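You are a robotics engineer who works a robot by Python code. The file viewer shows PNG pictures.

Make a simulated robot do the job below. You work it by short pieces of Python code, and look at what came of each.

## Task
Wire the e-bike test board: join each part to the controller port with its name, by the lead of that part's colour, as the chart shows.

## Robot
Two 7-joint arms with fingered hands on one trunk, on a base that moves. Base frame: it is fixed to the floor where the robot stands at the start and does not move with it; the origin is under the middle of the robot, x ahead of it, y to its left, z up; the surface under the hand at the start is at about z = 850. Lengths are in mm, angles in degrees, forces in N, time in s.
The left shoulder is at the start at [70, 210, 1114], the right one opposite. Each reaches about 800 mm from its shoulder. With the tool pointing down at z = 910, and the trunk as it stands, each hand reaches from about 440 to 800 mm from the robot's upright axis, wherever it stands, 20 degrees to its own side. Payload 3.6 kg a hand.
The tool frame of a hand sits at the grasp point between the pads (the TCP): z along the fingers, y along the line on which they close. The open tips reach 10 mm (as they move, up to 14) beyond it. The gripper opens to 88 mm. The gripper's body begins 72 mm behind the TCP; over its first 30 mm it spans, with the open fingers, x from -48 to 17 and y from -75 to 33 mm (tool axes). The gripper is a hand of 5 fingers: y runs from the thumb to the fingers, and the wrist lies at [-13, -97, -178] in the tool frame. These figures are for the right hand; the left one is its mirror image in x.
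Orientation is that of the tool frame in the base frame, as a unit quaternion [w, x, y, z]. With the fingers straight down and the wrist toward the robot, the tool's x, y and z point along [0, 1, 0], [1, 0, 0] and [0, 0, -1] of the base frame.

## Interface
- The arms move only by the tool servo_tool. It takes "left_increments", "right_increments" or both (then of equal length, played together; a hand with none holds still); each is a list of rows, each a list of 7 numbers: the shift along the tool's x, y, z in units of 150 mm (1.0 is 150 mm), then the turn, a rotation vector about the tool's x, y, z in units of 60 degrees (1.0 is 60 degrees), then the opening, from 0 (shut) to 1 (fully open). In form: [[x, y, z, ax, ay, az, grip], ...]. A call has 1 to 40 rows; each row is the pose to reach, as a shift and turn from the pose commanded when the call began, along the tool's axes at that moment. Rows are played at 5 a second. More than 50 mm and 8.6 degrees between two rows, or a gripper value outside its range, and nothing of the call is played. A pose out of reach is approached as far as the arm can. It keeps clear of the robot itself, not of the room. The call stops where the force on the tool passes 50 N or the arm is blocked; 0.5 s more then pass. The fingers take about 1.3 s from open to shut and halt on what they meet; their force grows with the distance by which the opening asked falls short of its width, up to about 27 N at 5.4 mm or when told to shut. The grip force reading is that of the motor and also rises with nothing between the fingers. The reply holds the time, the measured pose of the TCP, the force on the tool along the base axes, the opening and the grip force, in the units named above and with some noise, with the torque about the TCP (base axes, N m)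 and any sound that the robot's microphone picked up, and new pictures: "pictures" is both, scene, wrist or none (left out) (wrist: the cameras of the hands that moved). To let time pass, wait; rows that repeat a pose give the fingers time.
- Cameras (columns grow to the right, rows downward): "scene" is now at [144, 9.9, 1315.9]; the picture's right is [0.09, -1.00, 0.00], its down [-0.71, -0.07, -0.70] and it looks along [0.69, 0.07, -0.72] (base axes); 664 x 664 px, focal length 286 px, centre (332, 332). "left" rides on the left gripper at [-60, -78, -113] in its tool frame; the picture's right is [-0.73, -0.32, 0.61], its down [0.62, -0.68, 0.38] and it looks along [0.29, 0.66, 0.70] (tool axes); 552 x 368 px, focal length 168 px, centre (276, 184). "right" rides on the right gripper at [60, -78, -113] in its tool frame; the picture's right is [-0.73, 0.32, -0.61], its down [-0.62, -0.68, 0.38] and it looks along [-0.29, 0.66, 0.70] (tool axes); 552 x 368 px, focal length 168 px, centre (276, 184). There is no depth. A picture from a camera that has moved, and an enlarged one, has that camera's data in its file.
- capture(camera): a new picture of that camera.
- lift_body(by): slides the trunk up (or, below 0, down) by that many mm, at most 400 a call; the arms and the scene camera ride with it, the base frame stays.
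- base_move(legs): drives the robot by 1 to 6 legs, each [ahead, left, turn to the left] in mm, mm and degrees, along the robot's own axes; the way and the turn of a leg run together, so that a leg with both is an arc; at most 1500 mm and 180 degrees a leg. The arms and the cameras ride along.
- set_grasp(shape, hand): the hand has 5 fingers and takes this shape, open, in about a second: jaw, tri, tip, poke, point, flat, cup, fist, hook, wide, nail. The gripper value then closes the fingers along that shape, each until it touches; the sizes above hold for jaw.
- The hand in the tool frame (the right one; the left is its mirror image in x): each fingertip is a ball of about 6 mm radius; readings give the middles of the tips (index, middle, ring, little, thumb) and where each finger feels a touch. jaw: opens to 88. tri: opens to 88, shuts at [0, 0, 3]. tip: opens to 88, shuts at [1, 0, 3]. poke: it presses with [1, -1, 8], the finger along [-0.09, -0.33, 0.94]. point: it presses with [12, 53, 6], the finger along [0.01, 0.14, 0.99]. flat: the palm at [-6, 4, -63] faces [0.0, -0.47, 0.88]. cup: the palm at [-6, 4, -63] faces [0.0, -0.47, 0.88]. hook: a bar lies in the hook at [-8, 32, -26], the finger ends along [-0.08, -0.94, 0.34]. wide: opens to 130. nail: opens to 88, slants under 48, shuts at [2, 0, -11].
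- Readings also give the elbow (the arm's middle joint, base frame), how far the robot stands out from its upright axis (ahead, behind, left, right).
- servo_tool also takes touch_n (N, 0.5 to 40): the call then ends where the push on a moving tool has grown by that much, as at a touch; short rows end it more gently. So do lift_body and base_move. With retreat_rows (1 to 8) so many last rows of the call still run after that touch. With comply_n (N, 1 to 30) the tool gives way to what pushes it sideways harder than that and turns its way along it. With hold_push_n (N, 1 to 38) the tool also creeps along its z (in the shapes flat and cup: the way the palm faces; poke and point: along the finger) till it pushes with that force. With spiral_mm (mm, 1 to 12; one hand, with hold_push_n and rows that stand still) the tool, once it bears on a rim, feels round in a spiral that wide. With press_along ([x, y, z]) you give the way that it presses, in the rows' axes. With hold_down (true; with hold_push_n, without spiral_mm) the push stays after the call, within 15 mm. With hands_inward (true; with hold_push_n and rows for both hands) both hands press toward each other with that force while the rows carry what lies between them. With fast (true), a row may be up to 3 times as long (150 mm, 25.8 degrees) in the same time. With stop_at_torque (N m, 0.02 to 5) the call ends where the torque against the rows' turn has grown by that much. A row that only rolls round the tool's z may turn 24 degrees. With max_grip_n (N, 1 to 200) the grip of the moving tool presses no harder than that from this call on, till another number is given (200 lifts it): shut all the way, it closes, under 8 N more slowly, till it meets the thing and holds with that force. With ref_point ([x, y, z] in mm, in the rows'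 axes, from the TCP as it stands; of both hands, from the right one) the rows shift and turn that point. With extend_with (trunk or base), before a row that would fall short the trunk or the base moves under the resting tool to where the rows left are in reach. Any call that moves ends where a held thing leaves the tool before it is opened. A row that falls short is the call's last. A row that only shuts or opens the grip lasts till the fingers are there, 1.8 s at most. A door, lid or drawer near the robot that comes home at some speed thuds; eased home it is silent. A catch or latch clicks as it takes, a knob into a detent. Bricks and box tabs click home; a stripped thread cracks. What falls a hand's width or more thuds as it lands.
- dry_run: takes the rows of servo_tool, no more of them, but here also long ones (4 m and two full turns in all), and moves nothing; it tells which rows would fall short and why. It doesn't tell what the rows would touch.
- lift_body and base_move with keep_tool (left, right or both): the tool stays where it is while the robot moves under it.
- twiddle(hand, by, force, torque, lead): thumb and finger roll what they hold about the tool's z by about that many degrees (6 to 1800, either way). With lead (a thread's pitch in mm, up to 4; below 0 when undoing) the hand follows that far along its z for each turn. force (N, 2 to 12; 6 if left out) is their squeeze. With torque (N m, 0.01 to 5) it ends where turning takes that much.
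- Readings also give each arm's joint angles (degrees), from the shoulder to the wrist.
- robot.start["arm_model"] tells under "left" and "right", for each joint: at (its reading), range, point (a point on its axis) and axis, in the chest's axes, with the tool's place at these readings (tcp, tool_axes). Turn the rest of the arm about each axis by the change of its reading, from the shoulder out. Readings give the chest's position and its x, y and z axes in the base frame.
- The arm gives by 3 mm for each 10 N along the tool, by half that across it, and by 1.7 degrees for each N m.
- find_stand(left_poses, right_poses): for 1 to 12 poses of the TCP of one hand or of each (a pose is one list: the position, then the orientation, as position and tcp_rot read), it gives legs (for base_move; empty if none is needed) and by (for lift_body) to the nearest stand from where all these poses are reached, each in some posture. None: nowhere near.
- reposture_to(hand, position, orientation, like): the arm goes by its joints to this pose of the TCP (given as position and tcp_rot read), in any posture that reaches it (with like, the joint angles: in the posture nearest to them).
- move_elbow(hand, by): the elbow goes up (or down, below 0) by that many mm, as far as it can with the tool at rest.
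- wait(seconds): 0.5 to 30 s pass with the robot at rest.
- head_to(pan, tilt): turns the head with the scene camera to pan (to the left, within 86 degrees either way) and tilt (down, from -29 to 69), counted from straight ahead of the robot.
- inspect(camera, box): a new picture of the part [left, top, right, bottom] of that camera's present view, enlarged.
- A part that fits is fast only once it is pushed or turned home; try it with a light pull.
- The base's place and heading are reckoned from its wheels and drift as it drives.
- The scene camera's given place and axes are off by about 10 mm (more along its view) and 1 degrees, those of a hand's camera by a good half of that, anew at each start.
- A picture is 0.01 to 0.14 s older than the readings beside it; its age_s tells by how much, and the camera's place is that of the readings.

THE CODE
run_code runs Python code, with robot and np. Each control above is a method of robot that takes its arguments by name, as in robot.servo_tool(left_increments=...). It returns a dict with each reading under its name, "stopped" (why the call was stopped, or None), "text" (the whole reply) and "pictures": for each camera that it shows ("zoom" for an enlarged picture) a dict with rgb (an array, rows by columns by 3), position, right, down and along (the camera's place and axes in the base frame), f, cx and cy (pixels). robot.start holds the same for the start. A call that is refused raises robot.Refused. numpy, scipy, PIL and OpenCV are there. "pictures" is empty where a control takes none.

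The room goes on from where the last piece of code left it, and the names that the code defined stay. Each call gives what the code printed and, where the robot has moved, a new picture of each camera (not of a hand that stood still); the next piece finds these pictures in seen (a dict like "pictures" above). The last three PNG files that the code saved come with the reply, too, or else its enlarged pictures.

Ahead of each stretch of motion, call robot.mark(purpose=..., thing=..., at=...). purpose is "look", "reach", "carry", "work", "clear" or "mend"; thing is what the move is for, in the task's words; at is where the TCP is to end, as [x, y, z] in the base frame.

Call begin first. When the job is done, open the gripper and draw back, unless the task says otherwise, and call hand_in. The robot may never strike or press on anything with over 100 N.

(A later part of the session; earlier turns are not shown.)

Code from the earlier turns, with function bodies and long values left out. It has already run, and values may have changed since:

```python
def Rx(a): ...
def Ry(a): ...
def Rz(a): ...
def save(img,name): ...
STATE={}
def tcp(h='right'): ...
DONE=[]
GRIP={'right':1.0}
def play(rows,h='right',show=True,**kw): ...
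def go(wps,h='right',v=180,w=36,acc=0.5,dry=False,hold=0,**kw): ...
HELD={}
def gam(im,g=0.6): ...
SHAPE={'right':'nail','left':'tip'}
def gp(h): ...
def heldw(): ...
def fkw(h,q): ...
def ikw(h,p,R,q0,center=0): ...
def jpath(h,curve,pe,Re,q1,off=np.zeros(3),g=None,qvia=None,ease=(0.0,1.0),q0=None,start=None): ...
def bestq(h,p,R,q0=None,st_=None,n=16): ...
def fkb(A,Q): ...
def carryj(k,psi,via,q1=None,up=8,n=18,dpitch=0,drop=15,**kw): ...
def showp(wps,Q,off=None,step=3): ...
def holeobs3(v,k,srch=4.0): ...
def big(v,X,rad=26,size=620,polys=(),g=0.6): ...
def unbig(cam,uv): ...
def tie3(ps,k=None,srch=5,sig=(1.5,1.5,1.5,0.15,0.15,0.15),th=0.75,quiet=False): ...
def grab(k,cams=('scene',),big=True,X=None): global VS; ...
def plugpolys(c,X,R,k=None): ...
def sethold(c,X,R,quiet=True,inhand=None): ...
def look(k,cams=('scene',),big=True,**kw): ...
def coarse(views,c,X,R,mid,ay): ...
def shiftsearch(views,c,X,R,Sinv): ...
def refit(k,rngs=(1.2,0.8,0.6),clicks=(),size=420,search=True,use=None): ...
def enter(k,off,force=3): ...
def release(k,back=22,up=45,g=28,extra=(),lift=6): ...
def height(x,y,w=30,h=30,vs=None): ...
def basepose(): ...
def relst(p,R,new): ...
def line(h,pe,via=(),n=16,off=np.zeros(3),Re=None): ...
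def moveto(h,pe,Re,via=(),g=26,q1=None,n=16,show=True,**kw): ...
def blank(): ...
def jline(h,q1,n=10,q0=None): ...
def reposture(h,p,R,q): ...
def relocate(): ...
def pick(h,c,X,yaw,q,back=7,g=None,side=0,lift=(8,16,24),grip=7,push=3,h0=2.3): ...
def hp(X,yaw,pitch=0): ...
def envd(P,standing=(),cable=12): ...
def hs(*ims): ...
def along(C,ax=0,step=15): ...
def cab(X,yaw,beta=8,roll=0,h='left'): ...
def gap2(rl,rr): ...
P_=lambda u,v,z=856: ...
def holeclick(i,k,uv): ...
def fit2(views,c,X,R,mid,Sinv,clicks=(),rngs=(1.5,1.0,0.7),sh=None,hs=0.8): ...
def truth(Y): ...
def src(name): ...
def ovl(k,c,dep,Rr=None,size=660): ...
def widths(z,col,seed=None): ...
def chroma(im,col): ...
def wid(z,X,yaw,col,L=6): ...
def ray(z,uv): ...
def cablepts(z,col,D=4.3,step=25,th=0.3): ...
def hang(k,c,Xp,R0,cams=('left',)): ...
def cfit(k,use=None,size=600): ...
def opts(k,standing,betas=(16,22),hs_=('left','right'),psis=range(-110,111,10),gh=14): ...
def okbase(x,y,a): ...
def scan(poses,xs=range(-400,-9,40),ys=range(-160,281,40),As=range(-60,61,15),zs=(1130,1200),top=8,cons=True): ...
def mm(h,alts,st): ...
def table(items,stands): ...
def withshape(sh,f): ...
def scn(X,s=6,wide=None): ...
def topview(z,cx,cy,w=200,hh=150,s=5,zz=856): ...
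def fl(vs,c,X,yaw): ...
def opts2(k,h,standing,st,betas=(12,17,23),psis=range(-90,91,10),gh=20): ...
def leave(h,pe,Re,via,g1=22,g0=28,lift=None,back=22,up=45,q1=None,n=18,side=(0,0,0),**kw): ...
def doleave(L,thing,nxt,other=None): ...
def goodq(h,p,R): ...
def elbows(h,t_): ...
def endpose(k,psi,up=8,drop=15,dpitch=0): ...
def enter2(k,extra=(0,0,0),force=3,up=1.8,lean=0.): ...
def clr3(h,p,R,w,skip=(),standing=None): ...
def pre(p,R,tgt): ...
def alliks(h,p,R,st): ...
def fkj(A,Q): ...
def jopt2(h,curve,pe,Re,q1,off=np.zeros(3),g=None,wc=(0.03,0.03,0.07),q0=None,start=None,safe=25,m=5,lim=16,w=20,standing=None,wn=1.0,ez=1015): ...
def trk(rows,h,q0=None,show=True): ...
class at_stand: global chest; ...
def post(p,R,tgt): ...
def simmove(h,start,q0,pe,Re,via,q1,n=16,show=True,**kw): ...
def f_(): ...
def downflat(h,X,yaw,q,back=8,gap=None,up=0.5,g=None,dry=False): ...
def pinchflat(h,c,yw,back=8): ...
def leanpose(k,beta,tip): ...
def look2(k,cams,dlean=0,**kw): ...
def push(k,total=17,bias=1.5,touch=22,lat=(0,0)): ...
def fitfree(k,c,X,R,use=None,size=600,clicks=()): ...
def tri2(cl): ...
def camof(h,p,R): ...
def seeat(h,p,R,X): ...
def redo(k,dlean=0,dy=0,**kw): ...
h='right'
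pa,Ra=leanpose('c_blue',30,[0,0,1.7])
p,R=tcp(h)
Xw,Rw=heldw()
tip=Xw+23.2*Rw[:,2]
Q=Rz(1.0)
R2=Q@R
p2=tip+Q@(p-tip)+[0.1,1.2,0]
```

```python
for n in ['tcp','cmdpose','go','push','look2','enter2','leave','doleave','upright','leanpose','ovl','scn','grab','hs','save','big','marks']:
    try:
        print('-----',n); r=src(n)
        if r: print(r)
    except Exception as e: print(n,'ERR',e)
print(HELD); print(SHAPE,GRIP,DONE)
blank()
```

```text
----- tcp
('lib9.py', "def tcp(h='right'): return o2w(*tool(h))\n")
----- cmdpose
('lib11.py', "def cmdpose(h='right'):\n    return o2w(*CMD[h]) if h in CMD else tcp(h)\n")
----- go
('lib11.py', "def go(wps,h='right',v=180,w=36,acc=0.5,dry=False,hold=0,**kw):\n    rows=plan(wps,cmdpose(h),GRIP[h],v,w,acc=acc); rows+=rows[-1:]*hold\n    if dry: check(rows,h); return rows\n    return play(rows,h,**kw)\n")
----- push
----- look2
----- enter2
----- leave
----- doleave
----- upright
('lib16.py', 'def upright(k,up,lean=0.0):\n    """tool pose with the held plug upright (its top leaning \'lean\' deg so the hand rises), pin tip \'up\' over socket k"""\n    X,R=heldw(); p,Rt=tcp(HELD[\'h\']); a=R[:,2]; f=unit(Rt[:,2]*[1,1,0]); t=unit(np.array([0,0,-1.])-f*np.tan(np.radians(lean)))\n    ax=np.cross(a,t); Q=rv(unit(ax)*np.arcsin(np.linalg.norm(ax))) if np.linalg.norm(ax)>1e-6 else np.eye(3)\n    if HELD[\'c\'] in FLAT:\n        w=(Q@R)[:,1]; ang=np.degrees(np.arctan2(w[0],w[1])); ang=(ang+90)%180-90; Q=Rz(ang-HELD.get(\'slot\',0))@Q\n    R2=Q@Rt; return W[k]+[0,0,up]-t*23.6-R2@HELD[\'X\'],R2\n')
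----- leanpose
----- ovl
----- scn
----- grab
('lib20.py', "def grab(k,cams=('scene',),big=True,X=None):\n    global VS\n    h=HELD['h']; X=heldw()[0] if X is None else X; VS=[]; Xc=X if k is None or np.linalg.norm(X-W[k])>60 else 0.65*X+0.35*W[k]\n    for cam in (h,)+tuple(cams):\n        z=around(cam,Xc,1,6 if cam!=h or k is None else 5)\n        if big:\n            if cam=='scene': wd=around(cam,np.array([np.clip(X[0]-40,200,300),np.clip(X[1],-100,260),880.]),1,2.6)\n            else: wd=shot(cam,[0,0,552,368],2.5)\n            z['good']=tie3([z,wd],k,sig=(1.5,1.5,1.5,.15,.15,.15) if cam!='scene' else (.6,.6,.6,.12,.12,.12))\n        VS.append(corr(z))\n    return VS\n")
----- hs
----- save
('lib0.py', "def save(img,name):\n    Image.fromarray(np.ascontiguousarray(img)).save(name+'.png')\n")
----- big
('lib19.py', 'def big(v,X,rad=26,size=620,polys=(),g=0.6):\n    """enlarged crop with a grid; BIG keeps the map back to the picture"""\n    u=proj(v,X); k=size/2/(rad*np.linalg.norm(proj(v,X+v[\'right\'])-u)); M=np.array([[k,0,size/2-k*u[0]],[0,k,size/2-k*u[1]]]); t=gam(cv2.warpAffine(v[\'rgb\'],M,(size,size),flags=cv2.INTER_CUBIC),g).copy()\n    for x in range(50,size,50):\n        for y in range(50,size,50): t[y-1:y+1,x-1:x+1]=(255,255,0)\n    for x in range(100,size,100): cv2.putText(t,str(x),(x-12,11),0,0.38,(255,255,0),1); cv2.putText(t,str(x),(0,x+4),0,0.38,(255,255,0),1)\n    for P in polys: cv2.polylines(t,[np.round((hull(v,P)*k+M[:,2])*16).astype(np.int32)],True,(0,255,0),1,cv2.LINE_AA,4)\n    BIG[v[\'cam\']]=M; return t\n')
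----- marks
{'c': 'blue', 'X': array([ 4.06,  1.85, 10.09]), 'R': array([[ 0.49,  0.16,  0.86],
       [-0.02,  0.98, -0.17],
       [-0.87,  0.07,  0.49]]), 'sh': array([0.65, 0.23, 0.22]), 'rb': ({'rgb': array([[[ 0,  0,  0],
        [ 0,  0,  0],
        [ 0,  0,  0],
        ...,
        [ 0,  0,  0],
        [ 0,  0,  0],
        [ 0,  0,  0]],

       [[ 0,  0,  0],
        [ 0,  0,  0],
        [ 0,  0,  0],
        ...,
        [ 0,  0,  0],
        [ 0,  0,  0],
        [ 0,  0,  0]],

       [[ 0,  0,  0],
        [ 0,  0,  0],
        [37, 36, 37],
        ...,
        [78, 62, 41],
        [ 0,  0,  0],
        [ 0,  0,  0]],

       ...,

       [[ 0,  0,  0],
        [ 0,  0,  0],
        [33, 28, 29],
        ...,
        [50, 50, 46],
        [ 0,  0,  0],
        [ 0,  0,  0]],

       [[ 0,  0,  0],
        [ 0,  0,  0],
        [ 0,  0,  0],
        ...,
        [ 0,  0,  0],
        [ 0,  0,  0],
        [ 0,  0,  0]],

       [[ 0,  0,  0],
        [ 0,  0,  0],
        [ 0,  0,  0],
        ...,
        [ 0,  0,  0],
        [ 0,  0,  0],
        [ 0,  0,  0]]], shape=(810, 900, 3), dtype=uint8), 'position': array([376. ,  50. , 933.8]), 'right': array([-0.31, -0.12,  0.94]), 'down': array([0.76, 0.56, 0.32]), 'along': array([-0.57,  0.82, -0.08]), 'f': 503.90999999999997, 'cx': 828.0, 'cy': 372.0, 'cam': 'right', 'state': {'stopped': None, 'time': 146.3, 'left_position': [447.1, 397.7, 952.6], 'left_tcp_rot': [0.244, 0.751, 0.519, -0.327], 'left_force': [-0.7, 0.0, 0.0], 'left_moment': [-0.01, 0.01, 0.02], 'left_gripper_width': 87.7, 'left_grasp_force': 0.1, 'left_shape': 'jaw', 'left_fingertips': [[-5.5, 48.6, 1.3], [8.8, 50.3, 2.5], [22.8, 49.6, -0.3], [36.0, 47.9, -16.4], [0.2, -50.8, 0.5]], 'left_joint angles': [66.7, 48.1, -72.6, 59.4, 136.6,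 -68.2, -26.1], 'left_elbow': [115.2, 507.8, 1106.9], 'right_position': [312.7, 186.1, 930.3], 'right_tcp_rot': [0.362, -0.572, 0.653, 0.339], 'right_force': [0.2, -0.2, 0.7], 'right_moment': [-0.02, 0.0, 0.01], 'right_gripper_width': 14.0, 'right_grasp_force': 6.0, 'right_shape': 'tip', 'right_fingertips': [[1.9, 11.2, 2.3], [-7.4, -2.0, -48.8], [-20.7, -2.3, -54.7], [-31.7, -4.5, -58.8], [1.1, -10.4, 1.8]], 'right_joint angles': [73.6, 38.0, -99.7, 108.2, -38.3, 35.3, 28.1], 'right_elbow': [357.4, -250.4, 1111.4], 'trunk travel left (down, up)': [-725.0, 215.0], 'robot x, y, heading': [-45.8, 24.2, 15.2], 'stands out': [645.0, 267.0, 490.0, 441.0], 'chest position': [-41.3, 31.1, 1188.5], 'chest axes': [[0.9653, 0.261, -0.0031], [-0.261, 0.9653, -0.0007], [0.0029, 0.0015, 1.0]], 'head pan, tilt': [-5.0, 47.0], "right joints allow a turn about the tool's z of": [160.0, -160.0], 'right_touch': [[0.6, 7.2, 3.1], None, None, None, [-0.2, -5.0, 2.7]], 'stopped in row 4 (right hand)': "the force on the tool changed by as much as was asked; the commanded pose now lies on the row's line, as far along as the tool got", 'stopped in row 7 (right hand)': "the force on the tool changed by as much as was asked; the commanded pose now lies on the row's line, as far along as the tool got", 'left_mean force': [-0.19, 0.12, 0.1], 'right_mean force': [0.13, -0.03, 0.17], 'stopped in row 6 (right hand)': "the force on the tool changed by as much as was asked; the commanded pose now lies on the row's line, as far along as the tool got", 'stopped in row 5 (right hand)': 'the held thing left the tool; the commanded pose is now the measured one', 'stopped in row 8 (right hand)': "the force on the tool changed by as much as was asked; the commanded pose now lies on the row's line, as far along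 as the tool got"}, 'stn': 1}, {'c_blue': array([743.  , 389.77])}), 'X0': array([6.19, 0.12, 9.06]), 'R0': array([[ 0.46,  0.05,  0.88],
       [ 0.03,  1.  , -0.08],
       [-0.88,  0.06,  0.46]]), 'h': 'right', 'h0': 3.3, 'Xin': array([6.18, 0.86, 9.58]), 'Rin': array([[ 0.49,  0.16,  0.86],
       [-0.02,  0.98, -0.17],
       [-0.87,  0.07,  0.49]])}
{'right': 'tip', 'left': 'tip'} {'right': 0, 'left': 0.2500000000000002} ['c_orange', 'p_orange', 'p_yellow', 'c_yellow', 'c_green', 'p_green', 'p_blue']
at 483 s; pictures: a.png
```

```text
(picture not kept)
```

```python
import inspect as _ins, glob, re, os
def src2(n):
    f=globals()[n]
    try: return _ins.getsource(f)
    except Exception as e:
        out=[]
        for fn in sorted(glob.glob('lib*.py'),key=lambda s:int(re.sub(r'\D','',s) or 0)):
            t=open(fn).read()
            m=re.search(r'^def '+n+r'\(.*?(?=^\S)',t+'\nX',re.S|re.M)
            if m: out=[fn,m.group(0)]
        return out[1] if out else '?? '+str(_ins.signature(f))
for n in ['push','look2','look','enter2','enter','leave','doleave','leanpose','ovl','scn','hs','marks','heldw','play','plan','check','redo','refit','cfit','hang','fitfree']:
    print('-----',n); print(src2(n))
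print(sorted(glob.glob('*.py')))
blank()
```

```text
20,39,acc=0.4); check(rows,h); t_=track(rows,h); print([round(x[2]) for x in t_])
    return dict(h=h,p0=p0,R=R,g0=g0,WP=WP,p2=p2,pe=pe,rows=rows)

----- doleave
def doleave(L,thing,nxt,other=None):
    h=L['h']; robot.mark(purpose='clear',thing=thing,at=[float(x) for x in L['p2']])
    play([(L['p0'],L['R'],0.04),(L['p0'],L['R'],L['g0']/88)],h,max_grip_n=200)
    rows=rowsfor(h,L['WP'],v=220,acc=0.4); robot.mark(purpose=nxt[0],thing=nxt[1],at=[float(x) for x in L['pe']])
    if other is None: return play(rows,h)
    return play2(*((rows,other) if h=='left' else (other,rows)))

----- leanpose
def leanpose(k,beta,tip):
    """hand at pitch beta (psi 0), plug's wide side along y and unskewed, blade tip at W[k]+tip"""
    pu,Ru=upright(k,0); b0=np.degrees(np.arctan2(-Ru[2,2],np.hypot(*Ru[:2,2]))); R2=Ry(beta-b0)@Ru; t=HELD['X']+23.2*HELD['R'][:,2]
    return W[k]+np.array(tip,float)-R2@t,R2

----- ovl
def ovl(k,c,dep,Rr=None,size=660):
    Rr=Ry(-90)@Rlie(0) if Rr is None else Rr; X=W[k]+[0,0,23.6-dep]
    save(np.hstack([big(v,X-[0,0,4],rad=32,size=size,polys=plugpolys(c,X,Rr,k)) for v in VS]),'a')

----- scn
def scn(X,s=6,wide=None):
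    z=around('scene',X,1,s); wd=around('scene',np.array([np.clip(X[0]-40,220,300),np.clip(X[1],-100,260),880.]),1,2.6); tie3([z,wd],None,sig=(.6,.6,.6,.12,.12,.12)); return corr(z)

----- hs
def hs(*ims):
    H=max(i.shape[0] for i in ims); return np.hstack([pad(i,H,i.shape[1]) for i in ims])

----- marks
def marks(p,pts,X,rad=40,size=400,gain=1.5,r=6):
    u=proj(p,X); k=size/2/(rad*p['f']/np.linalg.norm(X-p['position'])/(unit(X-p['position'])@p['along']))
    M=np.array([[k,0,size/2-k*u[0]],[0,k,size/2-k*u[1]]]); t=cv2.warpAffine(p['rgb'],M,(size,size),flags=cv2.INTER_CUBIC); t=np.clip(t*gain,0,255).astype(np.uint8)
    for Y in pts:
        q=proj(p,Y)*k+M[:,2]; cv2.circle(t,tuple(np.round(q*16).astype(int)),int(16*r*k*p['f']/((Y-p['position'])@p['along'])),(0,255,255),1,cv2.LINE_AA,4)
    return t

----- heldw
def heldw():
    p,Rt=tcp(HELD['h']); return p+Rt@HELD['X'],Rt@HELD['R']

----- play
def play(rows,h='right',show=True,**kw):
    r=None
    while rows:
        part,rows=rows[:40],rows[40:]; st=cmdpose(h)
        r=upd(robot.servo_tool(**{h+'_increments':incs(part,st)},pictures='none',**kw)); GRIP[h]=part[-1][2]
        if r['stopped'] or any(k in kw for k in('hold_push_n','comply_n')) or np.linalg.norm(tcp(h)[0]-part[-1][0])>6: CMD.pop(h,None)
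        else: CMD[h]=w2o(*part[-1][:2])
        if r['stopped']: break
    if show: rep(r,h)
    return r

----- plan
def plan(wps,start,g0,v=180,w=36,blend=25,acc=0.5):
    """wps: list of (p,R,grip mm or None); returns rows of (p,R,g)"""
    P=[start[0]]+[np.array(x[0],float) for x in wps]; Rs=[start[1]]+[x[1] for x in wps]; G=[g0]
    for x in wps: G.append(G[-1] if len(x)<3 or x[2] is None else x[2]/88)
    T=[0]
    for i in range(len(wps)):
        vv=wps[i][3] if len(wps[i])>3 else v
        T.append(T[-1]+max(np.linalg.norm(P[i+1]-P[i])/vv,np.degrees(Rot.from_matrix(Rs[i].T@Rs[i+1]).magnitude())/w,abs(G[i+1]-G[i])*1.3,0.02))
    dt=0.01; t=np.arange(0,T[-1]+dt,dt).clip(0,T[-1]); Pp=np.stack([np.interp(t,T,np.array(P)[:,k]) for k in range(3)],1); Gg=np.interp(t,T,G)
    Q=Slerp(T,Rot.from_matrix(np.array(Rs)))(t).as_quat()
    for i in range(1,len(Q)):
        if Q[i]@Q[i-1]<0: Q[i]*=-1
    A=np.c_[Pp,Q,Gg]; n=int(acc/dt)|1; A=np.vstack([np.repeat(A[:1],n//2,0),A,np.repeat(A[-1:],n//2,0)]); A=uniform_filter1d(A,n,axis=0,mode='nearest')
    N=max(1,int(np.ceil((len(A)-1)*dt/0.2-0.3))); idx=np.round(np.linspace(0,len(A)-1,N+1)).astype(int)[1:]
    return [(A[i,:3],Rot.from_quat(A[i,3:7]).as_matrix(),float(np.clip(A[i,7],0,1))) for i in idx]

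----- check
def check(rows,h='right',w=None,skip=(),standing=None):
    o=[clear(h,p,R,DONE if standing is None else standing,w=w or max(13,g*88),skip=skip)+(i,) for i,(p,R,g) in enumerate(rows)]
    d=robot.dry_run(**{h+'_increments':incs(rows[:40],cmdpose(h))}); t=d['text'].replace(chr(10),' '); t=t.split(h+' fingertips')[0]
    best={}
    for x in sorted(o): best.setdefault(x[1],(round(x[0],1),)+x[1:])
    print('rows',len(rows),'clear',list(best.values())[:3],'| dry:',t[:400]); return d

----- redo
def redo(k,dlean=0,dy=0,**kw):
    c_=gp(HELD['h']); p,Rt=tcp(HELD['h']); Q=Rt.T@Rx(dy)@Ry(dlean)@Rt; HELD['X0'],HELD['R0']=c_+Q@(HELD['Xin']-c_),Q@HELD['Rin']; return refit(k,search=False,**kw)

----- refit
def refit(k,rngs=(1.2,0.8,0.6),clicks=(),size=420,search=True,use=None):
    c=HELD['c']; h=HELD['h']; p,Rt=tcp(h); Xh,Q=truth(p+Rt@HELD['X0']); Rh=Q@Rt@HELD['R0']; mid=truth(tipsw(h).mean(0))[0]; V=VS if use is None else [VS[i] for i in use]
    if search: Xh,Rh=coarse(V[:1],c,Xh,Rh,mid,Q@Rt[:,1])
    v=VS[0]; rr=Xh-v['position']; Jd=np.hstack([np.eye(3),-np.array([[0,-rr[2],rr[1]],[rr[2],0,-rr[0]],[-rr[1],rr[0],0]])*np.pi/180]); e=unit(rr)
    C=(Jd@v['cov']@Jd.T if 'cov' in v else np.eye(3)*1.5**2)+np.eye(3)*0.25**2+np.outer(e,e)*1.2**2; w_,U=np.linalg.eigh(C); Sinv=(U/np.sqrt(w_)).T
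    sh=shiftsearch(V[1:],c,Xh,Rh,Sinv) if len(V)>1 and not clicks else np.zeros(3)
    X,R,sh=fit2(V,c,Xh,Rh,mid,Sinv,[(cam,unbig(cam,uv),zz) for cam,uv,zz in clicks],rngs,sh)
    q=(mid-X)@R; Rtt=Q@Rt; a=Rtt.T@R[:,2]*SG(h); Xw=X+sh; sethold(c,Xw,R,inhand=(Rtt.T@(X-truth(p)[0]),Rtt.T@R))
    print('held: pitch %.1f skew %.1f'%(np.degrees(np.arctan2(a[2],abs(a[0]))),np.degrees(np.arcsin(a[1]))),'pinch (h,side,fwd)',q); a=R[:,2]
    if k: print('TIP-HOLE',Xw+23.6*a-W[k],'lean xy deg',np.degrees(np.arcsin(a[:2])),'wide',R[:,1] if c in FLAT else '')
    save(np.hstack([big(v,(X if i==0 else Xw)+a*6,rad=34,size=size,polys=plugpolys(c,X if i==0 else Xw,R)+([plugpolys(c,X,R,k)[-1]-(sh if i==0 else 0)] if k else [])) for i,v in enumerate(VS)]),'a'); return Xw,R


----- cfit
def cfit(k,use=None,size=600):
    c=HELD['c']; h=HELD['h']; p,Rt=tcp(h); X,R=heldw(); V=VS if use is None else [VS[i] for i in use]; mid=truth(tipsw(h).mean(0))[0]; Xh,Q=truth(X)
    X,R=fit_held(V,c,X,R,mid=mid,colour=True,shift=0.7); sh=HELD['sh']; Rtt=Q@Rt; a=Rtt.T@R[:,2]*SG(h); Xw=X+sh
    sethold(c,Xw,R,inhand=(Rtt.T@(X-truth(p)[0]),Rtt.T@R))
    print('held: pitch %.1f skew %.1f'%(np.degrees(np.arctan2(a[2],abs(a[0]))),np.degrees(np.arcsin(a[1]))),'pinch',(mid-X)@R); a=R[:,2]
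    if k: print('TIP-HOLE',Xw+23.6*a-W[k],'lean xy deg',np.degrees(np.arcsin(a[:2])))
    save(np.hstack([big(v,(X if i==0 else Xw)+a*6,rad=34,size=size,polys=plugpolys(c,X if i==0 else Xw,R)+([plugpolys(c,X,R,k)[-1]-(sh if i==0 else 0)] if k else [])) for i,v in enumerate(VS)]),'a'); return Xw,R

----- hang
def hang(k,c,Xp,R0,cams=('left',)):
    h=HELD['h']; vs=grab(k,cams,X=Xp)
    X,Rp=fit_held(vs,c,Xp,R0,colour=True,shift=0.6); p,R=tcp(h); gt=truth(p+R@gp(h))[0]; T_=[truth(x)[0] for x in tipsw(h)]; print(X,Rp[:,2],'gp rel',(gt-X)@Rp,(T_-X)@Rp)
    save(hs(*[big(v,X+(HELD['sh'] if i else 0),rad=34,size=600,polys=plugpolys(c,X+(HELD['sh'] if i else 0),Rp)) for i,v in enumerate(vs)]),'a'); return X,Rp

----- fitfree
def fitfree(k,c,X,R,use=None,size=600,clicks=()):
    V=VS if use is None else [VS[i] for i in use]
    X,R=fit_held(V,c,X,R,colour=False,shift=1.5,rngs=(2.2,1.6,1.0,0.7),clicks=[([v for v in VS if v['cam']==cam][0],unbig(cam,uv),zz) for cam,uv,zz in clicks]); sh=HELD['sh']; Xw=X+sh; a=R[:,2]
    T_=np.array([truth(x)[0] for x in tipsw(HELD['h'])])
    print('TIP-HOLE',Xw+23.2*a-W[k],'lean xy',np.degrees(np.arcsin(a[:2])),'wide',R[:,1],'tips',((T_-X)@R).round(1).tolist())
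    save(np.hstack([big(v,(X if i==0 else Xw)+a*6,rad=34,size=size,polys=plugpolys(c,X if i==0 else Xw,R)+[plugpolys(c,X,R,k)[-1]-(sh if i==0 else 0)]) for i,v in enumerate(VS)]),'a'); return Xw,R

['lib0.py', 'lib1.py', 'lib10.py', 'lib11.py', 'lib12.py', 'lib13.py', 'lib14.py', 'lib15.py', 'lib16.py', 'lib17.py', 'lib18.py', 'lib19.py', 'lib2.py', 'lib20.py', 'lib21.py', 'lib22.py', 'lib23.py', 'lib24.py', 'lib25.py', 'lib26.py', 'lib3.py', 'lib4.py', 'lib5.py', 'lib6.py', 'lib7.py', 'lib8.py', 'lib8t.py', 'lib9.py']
at 483 s; pictures: a.png
```

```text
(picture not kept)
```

```python
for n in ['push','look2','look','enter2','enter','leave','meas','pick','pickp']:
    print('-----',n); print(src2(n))
blank()
```

```text
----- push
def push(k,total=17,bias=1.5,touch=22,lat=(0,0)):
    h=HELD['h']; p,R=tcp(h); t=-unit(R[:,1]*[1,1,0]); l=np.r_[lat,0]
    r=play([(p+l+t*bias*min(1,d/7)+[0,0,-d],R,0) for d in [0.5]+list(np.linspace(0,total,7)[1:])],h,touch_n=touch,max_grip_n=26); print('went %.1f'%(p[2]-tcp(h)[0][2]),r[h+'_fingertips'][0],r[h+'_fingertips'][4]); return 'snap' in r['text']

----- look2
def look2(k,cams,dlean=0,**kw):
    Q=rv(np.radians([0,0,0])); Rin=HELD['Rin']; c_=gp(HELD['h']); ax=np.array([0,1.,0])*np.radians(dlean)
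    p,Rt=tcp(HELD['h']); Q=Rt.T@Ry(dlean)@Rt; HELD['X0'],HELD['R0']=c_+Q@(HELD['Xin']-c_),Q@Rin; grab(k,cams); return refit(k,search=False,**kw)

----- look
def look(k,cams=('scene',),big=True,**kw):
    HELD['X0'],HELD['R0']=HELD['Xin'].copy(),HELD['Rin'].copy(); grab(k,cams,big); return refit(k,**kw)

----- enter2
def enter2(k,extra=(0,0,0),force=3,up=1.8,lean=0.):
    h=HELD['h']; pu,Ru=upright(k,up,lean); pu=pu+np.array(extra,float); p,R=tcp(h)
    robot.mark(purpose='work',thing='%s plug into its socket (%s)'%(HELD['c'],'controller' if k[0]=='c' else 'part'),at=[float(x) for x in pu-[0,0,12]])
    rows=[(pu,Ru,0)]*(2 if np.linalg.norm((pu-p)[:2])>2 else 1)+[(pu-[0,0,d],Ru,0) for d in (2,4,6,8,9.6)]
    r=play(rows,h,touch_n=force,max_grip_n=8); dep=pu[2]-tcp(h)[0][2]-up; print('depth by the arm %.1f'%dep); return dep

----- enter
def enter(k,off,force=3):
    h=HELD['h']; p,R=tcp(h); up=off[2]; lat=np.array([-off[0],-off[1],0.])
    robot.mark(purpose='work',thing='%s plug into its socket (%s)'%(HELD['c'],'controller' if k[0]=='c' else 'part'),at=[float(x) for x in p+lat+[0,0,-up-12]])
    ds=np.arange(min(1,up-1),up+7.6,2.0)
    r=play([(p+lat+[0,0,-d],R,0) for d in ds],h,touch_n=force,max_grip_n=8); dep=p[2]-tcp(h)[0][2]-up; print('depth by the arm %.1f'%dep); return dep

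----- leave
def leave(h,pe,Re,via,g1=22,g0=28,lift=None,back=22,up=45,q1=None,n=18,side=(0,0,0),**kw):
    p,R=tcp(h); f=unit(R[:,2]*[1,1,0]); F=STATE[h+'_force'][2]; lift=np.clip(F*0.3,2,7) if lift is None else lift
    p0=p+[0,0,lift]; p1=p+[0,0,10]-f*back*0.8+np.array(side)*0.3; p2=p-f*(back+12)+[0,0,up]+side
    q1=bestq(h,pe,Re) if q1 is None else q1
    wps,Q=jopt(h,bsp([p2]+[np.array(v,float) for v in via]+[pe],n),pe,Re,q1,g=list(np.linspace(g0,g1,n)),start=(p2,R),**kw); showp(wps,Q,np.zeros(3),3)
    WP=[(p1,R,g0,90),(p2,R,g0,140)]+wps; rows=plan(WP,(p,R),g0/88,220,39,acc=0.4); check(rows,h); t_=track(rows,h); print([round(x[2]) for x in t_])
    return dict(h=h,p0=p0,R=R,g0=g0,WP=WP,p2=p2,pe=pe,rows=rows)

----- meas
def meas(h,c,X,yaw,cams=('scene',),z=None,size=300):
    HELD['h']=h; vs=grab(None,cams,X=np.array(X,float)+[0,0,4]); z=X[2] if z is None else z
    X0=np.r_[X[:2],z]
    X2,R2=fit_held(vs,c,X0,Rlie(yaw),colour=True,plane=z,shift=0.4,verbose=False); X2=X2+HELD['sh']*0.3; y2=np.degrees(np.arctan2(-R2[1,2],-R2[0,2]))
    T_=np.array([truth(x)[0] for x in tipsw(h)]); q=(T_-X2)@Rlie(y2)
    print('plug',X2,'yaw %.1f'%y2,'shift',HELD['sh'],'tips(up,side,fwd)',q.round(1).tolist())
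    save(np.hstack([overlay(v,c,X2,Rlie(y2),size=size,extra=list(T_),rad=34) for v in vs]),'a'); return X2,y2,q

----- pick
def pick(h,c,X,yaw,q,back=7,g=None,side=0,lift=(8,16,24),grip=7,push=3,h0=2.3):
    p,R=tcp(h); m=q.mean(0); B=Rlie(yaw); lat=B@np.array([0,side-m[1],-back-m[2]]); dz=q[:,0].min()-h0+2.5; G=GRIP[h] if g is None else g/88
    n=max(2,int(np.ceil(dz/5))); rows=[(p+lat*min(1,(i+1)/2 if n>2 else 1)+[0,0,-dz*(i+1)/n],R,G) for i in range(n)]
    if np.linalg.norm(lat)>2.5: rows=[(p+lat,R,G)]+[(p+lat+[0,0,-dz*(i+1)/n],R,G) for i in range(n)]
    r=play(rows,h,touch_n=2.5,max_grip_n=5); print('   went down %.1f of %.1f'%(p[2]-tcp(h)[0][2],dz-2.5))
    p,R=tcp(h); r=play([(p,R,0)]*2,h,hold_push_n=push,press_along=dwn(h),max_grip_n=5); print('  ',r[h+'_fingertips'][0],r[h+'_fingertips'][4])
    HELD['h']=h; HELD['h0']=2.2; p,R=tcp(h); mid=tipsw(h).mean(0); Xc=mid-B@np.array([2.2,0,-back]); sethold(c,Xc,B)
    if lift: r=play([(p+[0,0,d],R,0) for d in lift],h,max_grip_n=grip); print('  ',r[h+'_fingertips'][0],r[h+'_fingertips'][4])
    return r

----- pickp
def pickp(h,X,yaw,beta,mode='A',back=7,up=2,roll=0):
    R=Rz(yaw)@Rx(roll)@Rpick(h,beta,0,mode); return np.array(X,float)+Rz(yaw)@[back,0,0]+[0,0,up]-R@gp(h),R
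at 483 s; pictures: a.png
```

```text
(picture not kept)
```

```python
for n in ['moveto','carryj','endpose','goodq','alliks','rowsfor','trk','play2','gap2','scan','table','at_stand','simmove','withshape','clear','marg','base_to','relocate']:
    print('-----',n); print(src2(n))
blank()
```

```text
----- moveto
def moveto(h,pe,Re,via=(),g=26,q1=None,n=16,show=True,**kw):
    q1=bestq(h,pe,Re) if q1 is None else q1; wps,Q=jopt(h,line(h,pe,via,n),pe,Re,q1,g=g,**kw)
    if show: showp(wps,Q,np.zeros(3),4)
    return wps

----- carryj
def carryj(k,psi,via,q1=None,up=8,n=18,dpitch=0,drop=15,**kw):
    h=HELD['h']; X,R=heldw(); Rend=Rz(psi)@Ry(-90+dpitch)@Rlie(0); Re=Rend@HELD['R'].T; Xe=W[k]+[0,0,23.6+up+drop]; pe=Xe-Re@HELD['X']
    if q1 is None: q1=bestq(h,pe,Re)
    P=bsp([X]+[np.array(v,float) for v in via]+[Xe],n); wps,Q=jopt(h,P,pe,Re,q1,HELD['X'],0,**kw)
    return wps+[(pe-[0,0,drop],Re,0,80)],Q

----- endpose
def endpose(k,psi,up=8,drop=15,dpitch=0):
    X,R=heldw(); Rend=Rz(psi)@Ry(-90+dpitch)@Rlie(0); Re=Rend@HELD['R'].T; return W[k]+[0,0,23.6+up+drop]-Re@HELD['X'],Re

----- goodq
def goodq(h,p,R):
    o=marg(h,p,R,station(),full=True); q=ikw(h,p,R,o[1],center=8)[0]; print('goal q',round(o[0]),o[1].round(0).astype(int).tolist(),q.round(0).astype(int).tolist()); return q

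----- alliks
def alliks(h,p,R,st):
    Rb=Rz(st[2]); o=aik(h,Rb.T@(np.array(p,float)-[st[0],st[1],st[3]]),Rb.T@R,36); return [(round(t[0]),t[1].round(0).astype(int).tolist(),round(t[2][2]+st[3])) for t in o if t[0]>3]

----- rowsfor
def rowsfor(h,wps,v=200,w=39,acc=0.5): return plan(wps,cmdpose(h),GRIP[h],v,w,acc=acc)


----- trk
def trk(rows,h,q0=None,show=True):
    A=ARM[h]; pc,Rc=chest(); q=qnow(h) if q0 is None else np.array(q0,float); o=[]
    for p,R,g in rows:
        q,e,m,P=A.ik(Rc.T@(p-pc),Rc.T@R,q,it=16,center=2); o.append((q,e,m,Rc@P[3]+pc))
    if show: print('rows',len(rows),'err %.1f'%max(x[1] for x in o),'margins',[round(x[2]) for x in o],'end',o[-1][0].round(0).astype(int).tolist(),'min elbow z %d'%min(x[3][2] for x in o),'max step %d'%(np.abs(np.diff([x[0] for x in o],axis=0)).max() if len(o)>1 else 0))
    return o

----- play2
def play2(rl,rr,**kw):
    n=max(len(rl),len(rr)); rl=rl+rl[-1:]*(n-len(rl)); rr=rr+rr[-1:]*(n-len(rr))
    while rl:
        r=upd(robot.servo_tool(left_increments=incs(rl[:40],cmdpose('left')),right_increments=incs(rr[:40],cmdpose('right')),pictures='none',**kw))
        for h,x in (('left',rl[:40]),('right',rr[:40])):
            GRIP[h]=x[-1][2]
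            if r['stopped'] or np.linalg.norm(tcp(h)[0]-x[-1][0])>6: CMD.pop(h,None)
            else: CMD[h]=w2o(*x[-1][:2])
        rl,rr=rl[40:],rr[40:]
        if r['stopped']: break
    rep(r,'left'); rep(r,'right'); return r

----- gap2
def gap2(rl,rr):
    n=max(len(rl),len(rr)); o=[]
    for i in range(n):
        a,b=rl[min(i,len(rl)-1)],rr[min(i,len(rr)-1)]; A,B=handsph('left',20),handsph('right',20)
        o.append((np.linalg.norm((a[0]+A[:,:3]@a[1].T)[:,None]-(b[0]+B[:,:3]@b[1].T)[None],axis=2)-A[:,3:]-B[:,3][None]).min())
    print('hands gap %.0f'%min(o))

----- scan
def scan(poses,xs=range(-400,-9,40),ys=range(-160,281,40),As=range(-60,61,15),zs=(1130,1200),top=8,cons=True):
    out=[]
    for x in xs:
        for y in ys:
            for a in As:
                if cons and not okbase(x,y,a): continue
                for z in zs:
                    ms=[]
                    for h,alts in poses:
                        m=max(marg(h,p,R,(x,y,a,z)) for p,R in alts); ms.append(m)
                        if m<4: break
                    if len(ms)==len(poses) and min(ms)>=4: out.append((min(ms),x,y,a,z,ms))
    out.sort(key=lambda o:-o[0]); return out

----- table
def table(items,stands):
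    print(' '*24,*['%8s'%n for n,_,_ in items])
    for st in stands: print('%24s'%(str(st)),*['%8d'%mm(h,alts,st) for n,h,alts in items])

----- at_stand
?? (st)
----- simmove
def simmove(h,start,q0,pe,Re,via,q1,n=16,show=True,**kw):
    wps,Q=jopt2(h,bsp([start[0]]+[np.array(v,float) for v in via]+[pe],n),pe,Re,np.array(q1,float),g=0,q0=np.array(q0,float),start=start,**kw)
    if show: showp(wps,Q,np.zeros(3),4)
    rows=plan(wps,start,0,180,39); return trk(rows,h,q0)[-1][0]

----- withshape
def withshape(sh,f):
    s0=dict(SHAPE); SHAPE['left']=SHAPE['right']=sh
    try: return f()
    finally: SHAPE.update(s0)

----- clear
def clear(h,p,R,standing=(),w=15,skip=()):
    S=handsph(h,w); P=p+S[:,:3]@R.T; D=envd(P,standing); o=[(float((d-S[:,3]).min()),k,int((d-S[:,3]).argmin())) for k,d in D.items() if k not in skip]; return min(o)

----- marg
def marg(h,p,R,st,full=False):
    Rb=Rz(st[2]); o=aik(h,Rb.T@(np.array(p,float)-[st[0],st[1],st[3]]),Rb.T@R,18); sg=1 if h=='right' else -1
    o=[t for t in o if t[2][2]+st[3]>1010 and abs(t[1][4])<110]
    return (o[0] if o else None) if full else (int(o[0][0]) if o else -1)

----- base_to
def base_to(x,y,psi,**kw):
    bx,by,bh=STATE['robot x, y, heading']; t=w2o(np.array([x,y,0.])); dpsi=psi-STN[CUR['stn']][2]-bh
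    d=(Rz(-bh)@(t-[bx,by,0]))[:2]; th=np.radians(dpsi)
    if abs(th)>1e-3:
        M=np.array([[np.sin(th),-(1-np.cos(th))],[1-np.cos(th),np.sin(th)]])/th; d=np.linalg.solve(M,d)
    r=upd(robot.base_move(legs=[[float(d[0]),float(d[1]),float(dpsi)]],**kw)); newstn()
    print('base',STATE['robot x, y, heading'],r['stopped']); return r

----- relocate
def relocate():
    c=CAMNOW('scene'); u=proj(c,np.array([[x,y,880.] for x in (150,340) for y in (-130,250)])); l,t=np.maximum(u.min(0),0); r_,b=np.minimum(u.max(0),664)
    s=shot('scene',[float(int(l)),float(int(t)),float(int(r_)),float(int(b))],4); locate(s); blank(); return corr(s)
at 483 s; pictures: a.png
```

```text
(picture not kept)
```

```python
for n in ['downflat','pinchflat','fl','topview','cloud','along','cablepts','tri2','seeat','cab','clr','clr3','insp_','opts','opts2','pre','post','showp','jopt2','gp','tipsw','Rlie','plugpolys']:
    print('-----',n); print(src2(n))
blank()
```

```text
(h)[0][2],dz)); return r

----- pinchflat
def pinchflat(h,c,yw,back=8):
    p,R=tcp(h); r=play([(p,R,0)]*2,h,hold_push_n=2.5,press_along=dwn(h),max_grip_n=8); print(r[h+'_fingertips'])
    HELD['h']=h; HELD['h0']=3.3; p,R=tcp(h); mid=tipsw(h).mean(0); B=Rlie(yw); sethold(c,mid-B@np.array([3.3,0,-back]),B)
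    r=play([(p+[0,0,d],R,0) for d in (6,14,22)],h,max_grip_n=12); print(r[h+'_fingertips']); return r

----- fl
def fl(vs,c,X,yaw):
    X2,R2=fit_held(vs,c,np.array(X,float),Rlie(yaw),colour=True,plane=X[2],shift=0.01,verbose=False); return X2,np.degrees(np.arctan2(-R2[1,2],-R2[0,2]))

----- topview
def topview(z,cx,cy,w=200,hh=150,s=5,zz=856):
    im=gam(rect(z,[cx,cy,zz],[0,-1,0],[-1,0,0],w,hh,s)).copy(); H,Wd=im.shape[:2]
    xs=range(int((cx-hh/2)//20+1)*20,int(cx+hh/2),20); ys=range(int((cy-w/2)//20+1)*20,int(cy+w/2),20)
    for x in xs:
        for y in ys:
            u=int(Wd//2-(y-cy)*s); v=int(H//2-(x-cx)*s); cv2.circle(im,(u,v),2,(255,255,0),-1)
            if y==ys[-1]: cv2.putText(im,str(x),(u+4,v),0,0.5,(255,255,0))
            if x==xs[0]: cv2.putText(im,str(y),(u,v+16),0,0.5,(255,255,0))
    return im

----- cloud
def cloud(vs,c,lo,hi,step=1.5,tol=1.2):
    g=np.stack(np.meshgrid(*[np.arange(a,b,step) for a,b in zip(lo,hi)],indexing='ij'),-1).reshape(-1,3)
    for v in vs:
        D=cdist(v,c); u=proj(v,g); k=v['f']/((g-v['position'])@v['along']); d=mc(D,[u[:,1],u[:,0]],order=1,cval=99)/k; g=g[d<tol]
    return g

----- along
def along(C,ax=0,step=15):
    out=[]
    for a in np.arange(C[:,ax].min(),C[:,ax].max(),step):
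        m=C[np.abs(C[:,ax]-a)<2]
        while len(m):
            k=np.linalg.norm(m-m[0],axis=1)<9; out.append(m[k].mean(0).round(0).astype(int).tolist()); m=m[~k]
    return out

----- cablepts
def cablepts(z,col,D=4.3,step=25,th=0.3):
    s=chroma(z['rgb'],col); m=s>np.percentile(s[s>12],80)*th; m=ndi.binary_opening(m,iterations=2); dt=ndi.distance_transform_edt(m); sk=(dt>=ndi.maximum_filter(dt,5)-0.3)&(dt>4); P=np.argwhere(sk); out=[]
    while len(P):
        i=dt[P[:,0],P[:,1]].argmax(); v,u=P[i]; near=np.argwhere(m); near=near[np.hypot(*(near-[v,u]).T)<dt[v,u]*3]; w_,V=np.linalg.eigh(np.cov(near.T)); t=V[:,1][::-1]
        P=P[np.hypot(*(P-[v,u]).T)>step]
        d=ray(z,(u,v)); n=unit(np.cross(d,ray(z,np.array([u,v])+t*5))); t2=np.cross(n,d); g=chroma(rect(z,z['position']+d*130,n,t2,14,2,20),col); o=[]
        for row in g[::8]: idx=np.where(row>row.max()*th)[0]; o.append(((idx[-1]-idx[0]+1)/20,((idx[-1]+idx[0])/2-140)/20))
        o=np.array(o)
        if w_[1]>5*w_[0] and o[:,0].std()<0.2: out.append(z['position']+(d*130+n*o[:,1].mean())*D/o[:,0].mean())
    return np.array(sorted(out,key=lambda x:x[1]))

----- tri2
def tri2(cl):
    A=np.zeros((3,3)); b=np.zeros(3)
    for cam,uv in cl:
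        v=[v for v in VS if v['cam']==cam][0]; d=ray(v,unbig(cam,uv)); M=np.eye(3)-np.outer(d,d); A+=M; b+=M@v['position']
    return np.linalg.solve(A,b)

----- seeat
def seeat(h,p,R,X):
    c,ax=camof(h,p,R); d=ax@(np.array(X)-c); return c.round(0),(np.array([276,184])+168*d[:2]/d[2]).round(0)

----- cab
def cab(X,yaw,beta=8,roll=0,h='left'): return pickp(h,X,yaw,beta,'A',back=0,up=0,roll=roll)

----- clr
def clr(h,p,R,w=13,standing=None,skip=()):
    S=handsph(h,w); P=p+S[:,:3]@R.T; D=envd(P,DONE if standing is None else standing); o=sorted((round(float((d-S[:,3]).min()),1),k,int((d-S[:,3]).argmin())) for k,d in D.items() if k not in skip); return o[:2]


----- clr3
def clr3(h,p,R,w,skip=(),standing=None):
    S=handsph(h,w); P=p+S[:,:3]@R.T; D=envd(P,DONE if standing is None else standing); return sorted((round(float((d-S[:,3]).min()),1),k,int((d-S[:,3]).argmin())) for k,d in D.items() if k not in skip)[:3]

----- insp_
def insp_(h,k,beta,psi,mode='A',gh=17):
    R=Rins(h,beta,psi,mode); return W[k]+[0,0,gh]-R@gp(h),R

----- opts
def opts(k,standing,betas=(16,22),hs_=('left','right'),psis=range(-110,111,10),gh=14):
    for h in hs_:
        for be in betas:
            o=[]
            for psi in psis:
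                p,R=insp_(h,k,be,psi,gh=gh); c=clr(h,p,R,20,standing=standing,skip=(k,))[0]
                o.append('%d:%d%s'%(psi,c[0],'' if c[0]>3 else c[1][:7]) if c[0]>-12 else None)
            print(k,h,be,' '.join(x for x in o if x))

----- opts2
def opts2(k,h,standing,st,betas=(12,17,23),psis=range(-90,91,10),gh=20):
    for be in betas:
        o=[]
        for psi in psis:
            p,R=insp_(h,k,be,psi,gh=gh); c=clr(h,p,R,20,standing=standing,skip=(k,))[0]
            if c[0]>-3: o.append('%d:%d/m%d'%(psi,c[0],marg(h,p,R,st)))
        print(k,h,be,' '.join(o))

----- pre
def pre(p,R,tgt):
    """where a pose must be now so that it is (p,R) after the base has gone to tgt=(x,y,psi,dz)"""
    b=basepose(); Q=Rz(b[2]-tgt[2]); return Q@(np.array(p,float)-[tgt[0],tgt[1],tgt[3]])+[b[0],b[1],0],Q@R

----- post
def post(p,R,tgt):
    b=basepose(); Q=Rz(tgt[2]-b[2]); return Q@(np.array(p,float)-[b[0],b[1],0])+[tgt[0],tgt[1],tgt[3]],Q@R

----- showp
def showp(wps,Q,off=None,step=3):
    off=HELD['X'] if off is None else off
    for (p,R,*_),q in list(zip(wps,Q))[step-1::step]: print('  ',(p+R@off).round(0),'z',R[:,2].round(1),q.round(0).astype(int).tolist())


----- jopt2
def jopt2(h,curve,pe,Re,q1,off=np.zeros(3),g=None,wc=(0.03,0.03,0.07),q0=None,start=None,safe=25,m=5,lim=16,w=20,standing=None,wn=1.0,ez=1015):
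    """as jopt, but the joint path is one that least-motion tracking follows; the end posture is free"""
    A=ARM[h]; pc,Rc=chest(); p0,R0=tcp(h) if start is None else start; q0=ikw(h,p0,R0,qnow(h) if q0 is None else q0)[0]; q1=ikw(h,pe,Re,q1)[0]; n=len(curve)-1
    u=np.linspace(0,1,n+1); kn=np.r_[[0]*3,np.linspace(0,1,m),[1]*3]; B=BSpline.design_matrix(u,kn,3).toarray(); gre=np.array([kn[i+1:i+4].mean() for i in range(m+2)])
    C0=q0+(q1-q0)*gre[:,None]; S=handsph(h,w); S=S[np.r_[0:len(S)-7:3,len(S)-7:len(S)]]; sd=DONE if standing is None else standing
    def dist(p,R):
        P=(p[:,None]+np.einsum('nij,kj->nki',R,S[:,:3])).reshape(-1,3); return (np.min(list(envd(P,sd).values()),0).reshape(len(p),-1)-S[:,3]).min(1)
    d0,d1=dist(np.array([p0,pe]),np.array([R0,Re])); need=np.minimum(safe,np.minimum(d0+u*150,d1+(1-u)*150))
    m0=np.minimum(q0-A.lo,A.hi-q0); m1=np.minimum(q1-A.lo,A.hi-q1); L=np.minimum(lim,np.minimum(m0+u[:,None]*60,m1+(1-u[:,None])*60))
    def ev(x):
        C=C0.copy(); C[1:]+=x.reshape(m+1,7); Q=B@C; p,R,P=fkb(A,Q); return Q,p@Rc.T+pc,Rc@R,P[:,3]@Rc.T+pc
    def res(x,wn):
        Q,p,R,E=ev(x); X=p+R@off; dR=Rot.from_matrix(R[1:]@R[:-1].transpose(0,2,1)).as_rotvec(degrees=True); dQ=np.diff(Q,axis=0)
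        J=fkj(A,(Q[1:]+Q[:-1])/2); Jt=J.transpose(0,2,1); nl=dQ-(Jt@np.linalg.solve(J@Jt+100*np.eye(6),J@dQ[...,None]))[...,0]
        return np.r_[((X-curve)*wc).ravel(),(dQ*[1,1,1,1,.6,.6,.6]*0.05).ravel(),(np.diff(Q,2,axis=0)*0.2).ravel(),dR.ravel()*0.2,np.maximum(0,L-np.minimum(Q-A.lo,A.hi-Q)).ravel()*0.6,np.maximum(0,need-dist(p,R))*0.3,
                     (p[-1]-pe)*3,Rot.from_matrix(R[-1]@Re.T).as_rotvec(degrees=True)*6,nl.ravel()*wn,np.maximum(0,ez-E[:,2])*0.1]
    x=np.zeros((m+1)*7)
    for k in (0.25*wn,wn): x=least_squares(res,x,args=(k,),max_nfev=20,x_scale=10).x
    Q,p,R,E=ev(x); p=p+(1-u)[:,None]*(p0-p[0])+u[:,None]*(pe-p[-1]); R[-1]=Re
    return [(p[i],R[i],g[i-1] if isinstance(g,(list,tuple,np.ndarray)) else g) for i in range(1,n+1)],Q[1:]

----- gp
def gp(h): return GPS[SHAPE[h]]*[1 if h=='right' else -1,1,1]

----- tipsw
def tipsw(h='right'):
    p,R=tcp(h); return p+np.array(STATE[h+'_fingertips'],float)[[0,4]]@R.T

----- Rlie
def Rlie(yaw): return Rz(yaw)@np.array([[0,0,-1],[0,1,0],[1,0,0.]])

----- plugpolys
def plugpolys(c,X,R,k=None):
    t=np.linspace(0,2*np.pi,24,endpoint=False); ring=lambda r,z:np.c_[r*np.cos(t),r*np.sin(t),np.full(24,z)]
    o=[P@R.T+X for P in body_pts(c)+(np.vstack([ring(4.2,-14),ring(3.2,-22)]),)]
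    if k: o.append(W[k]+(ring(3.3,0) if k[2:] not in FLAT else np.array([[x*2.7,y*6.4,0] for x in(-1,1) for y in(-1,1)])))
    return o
at 483 s; pictures: a.png
```

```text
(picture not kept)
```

```python
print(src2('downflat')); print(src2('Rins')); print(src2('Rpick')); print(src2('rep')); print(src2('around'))
print(tcp('right'),tcp('left'),STATE['right_fingertips'],STATE['right_force'])
grab('c_blue',('left','scene')); X,R=heldw(); print(X,R)
ovl('c_blue','blue',3.8,Rr=R)
save(gam(robot.capture(camera='scene')['pictures']['scene']['rgb']),'b')
```

```text
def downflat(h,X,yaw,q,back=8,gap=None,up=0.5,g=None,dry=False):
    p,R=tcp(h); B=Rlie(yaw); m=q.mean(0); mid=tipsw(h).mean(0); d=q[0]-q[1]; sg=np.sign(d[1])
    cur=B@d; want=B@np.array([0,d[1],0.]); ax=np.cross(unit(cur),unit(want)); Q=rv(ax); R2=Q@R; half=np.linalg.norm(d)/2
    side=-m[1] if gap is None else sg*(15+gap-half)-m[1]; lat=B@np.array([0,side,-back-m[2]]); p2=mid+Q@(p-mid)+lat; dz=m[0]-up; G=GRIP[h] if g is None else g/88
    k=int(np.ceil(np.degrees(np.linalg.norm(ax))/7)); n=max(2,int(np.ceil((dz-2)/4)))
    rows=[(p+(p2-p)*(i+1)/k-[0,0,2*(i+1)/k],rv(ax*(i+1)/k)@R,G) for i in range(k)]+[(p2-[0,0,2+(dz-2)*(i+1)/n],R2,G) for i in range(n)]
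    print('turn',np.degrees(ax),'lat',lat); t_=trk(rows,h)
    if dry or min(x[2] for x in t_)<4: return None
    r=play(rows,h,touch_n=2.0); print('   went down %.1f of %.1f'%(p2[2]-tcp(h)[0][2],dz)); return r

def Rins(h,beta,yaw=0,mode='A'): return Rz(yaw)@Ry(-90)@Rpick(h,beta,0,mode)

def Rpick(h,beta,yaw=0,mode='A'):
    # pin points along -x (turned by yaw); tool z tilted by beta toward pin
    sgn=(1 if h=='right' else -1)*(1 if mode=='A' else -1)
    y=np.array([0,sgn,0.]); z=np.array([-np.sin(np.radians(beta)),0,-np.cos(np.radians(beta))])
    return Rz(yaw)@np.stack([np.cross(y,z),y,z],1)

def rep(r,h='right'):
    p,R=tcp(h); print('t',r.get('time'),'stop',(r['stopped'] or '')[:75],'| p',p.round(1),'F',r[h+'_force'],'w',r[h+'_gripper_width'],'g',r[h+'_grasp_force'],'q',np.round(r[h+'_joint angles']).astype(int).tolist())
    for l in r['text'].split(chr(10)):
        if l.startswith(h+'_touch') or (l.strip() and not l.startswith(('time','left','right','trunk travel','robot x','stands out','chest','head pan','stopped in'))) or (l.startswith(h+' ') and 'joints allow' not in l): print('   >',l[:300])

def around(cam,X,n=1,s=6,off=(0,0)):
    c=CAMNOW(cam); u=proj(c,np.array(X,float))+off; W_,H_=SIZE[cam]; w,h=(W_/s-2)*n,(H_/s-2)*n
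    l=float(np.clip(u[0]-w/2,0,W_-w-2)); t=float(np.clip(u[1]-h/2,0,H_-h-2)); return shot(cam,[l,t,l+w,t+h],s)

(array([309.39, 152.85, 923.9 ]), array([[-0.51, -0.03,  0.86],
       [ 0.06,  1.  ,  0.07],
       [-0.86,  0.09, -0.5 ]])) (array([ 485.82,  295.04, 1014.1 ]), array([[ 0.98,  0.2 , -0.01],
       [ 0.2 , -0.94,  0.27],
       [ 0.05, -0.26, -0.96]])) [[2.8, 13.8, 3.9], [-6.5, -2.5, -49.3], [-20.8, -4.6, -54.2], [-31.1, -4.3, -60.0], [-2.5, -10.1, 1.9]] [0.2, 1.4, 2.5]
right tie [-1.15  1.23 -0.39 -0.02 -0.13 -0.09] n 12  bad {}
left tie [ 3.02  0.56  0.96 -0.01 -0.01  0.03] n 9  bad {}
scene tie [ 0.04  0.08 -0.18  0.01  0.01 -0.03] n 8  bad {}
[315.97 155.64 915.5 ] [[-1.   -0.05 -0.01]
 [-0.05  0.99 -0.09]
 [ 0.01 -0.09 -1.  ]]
at 483 s; pictures: a.png, b.png
```

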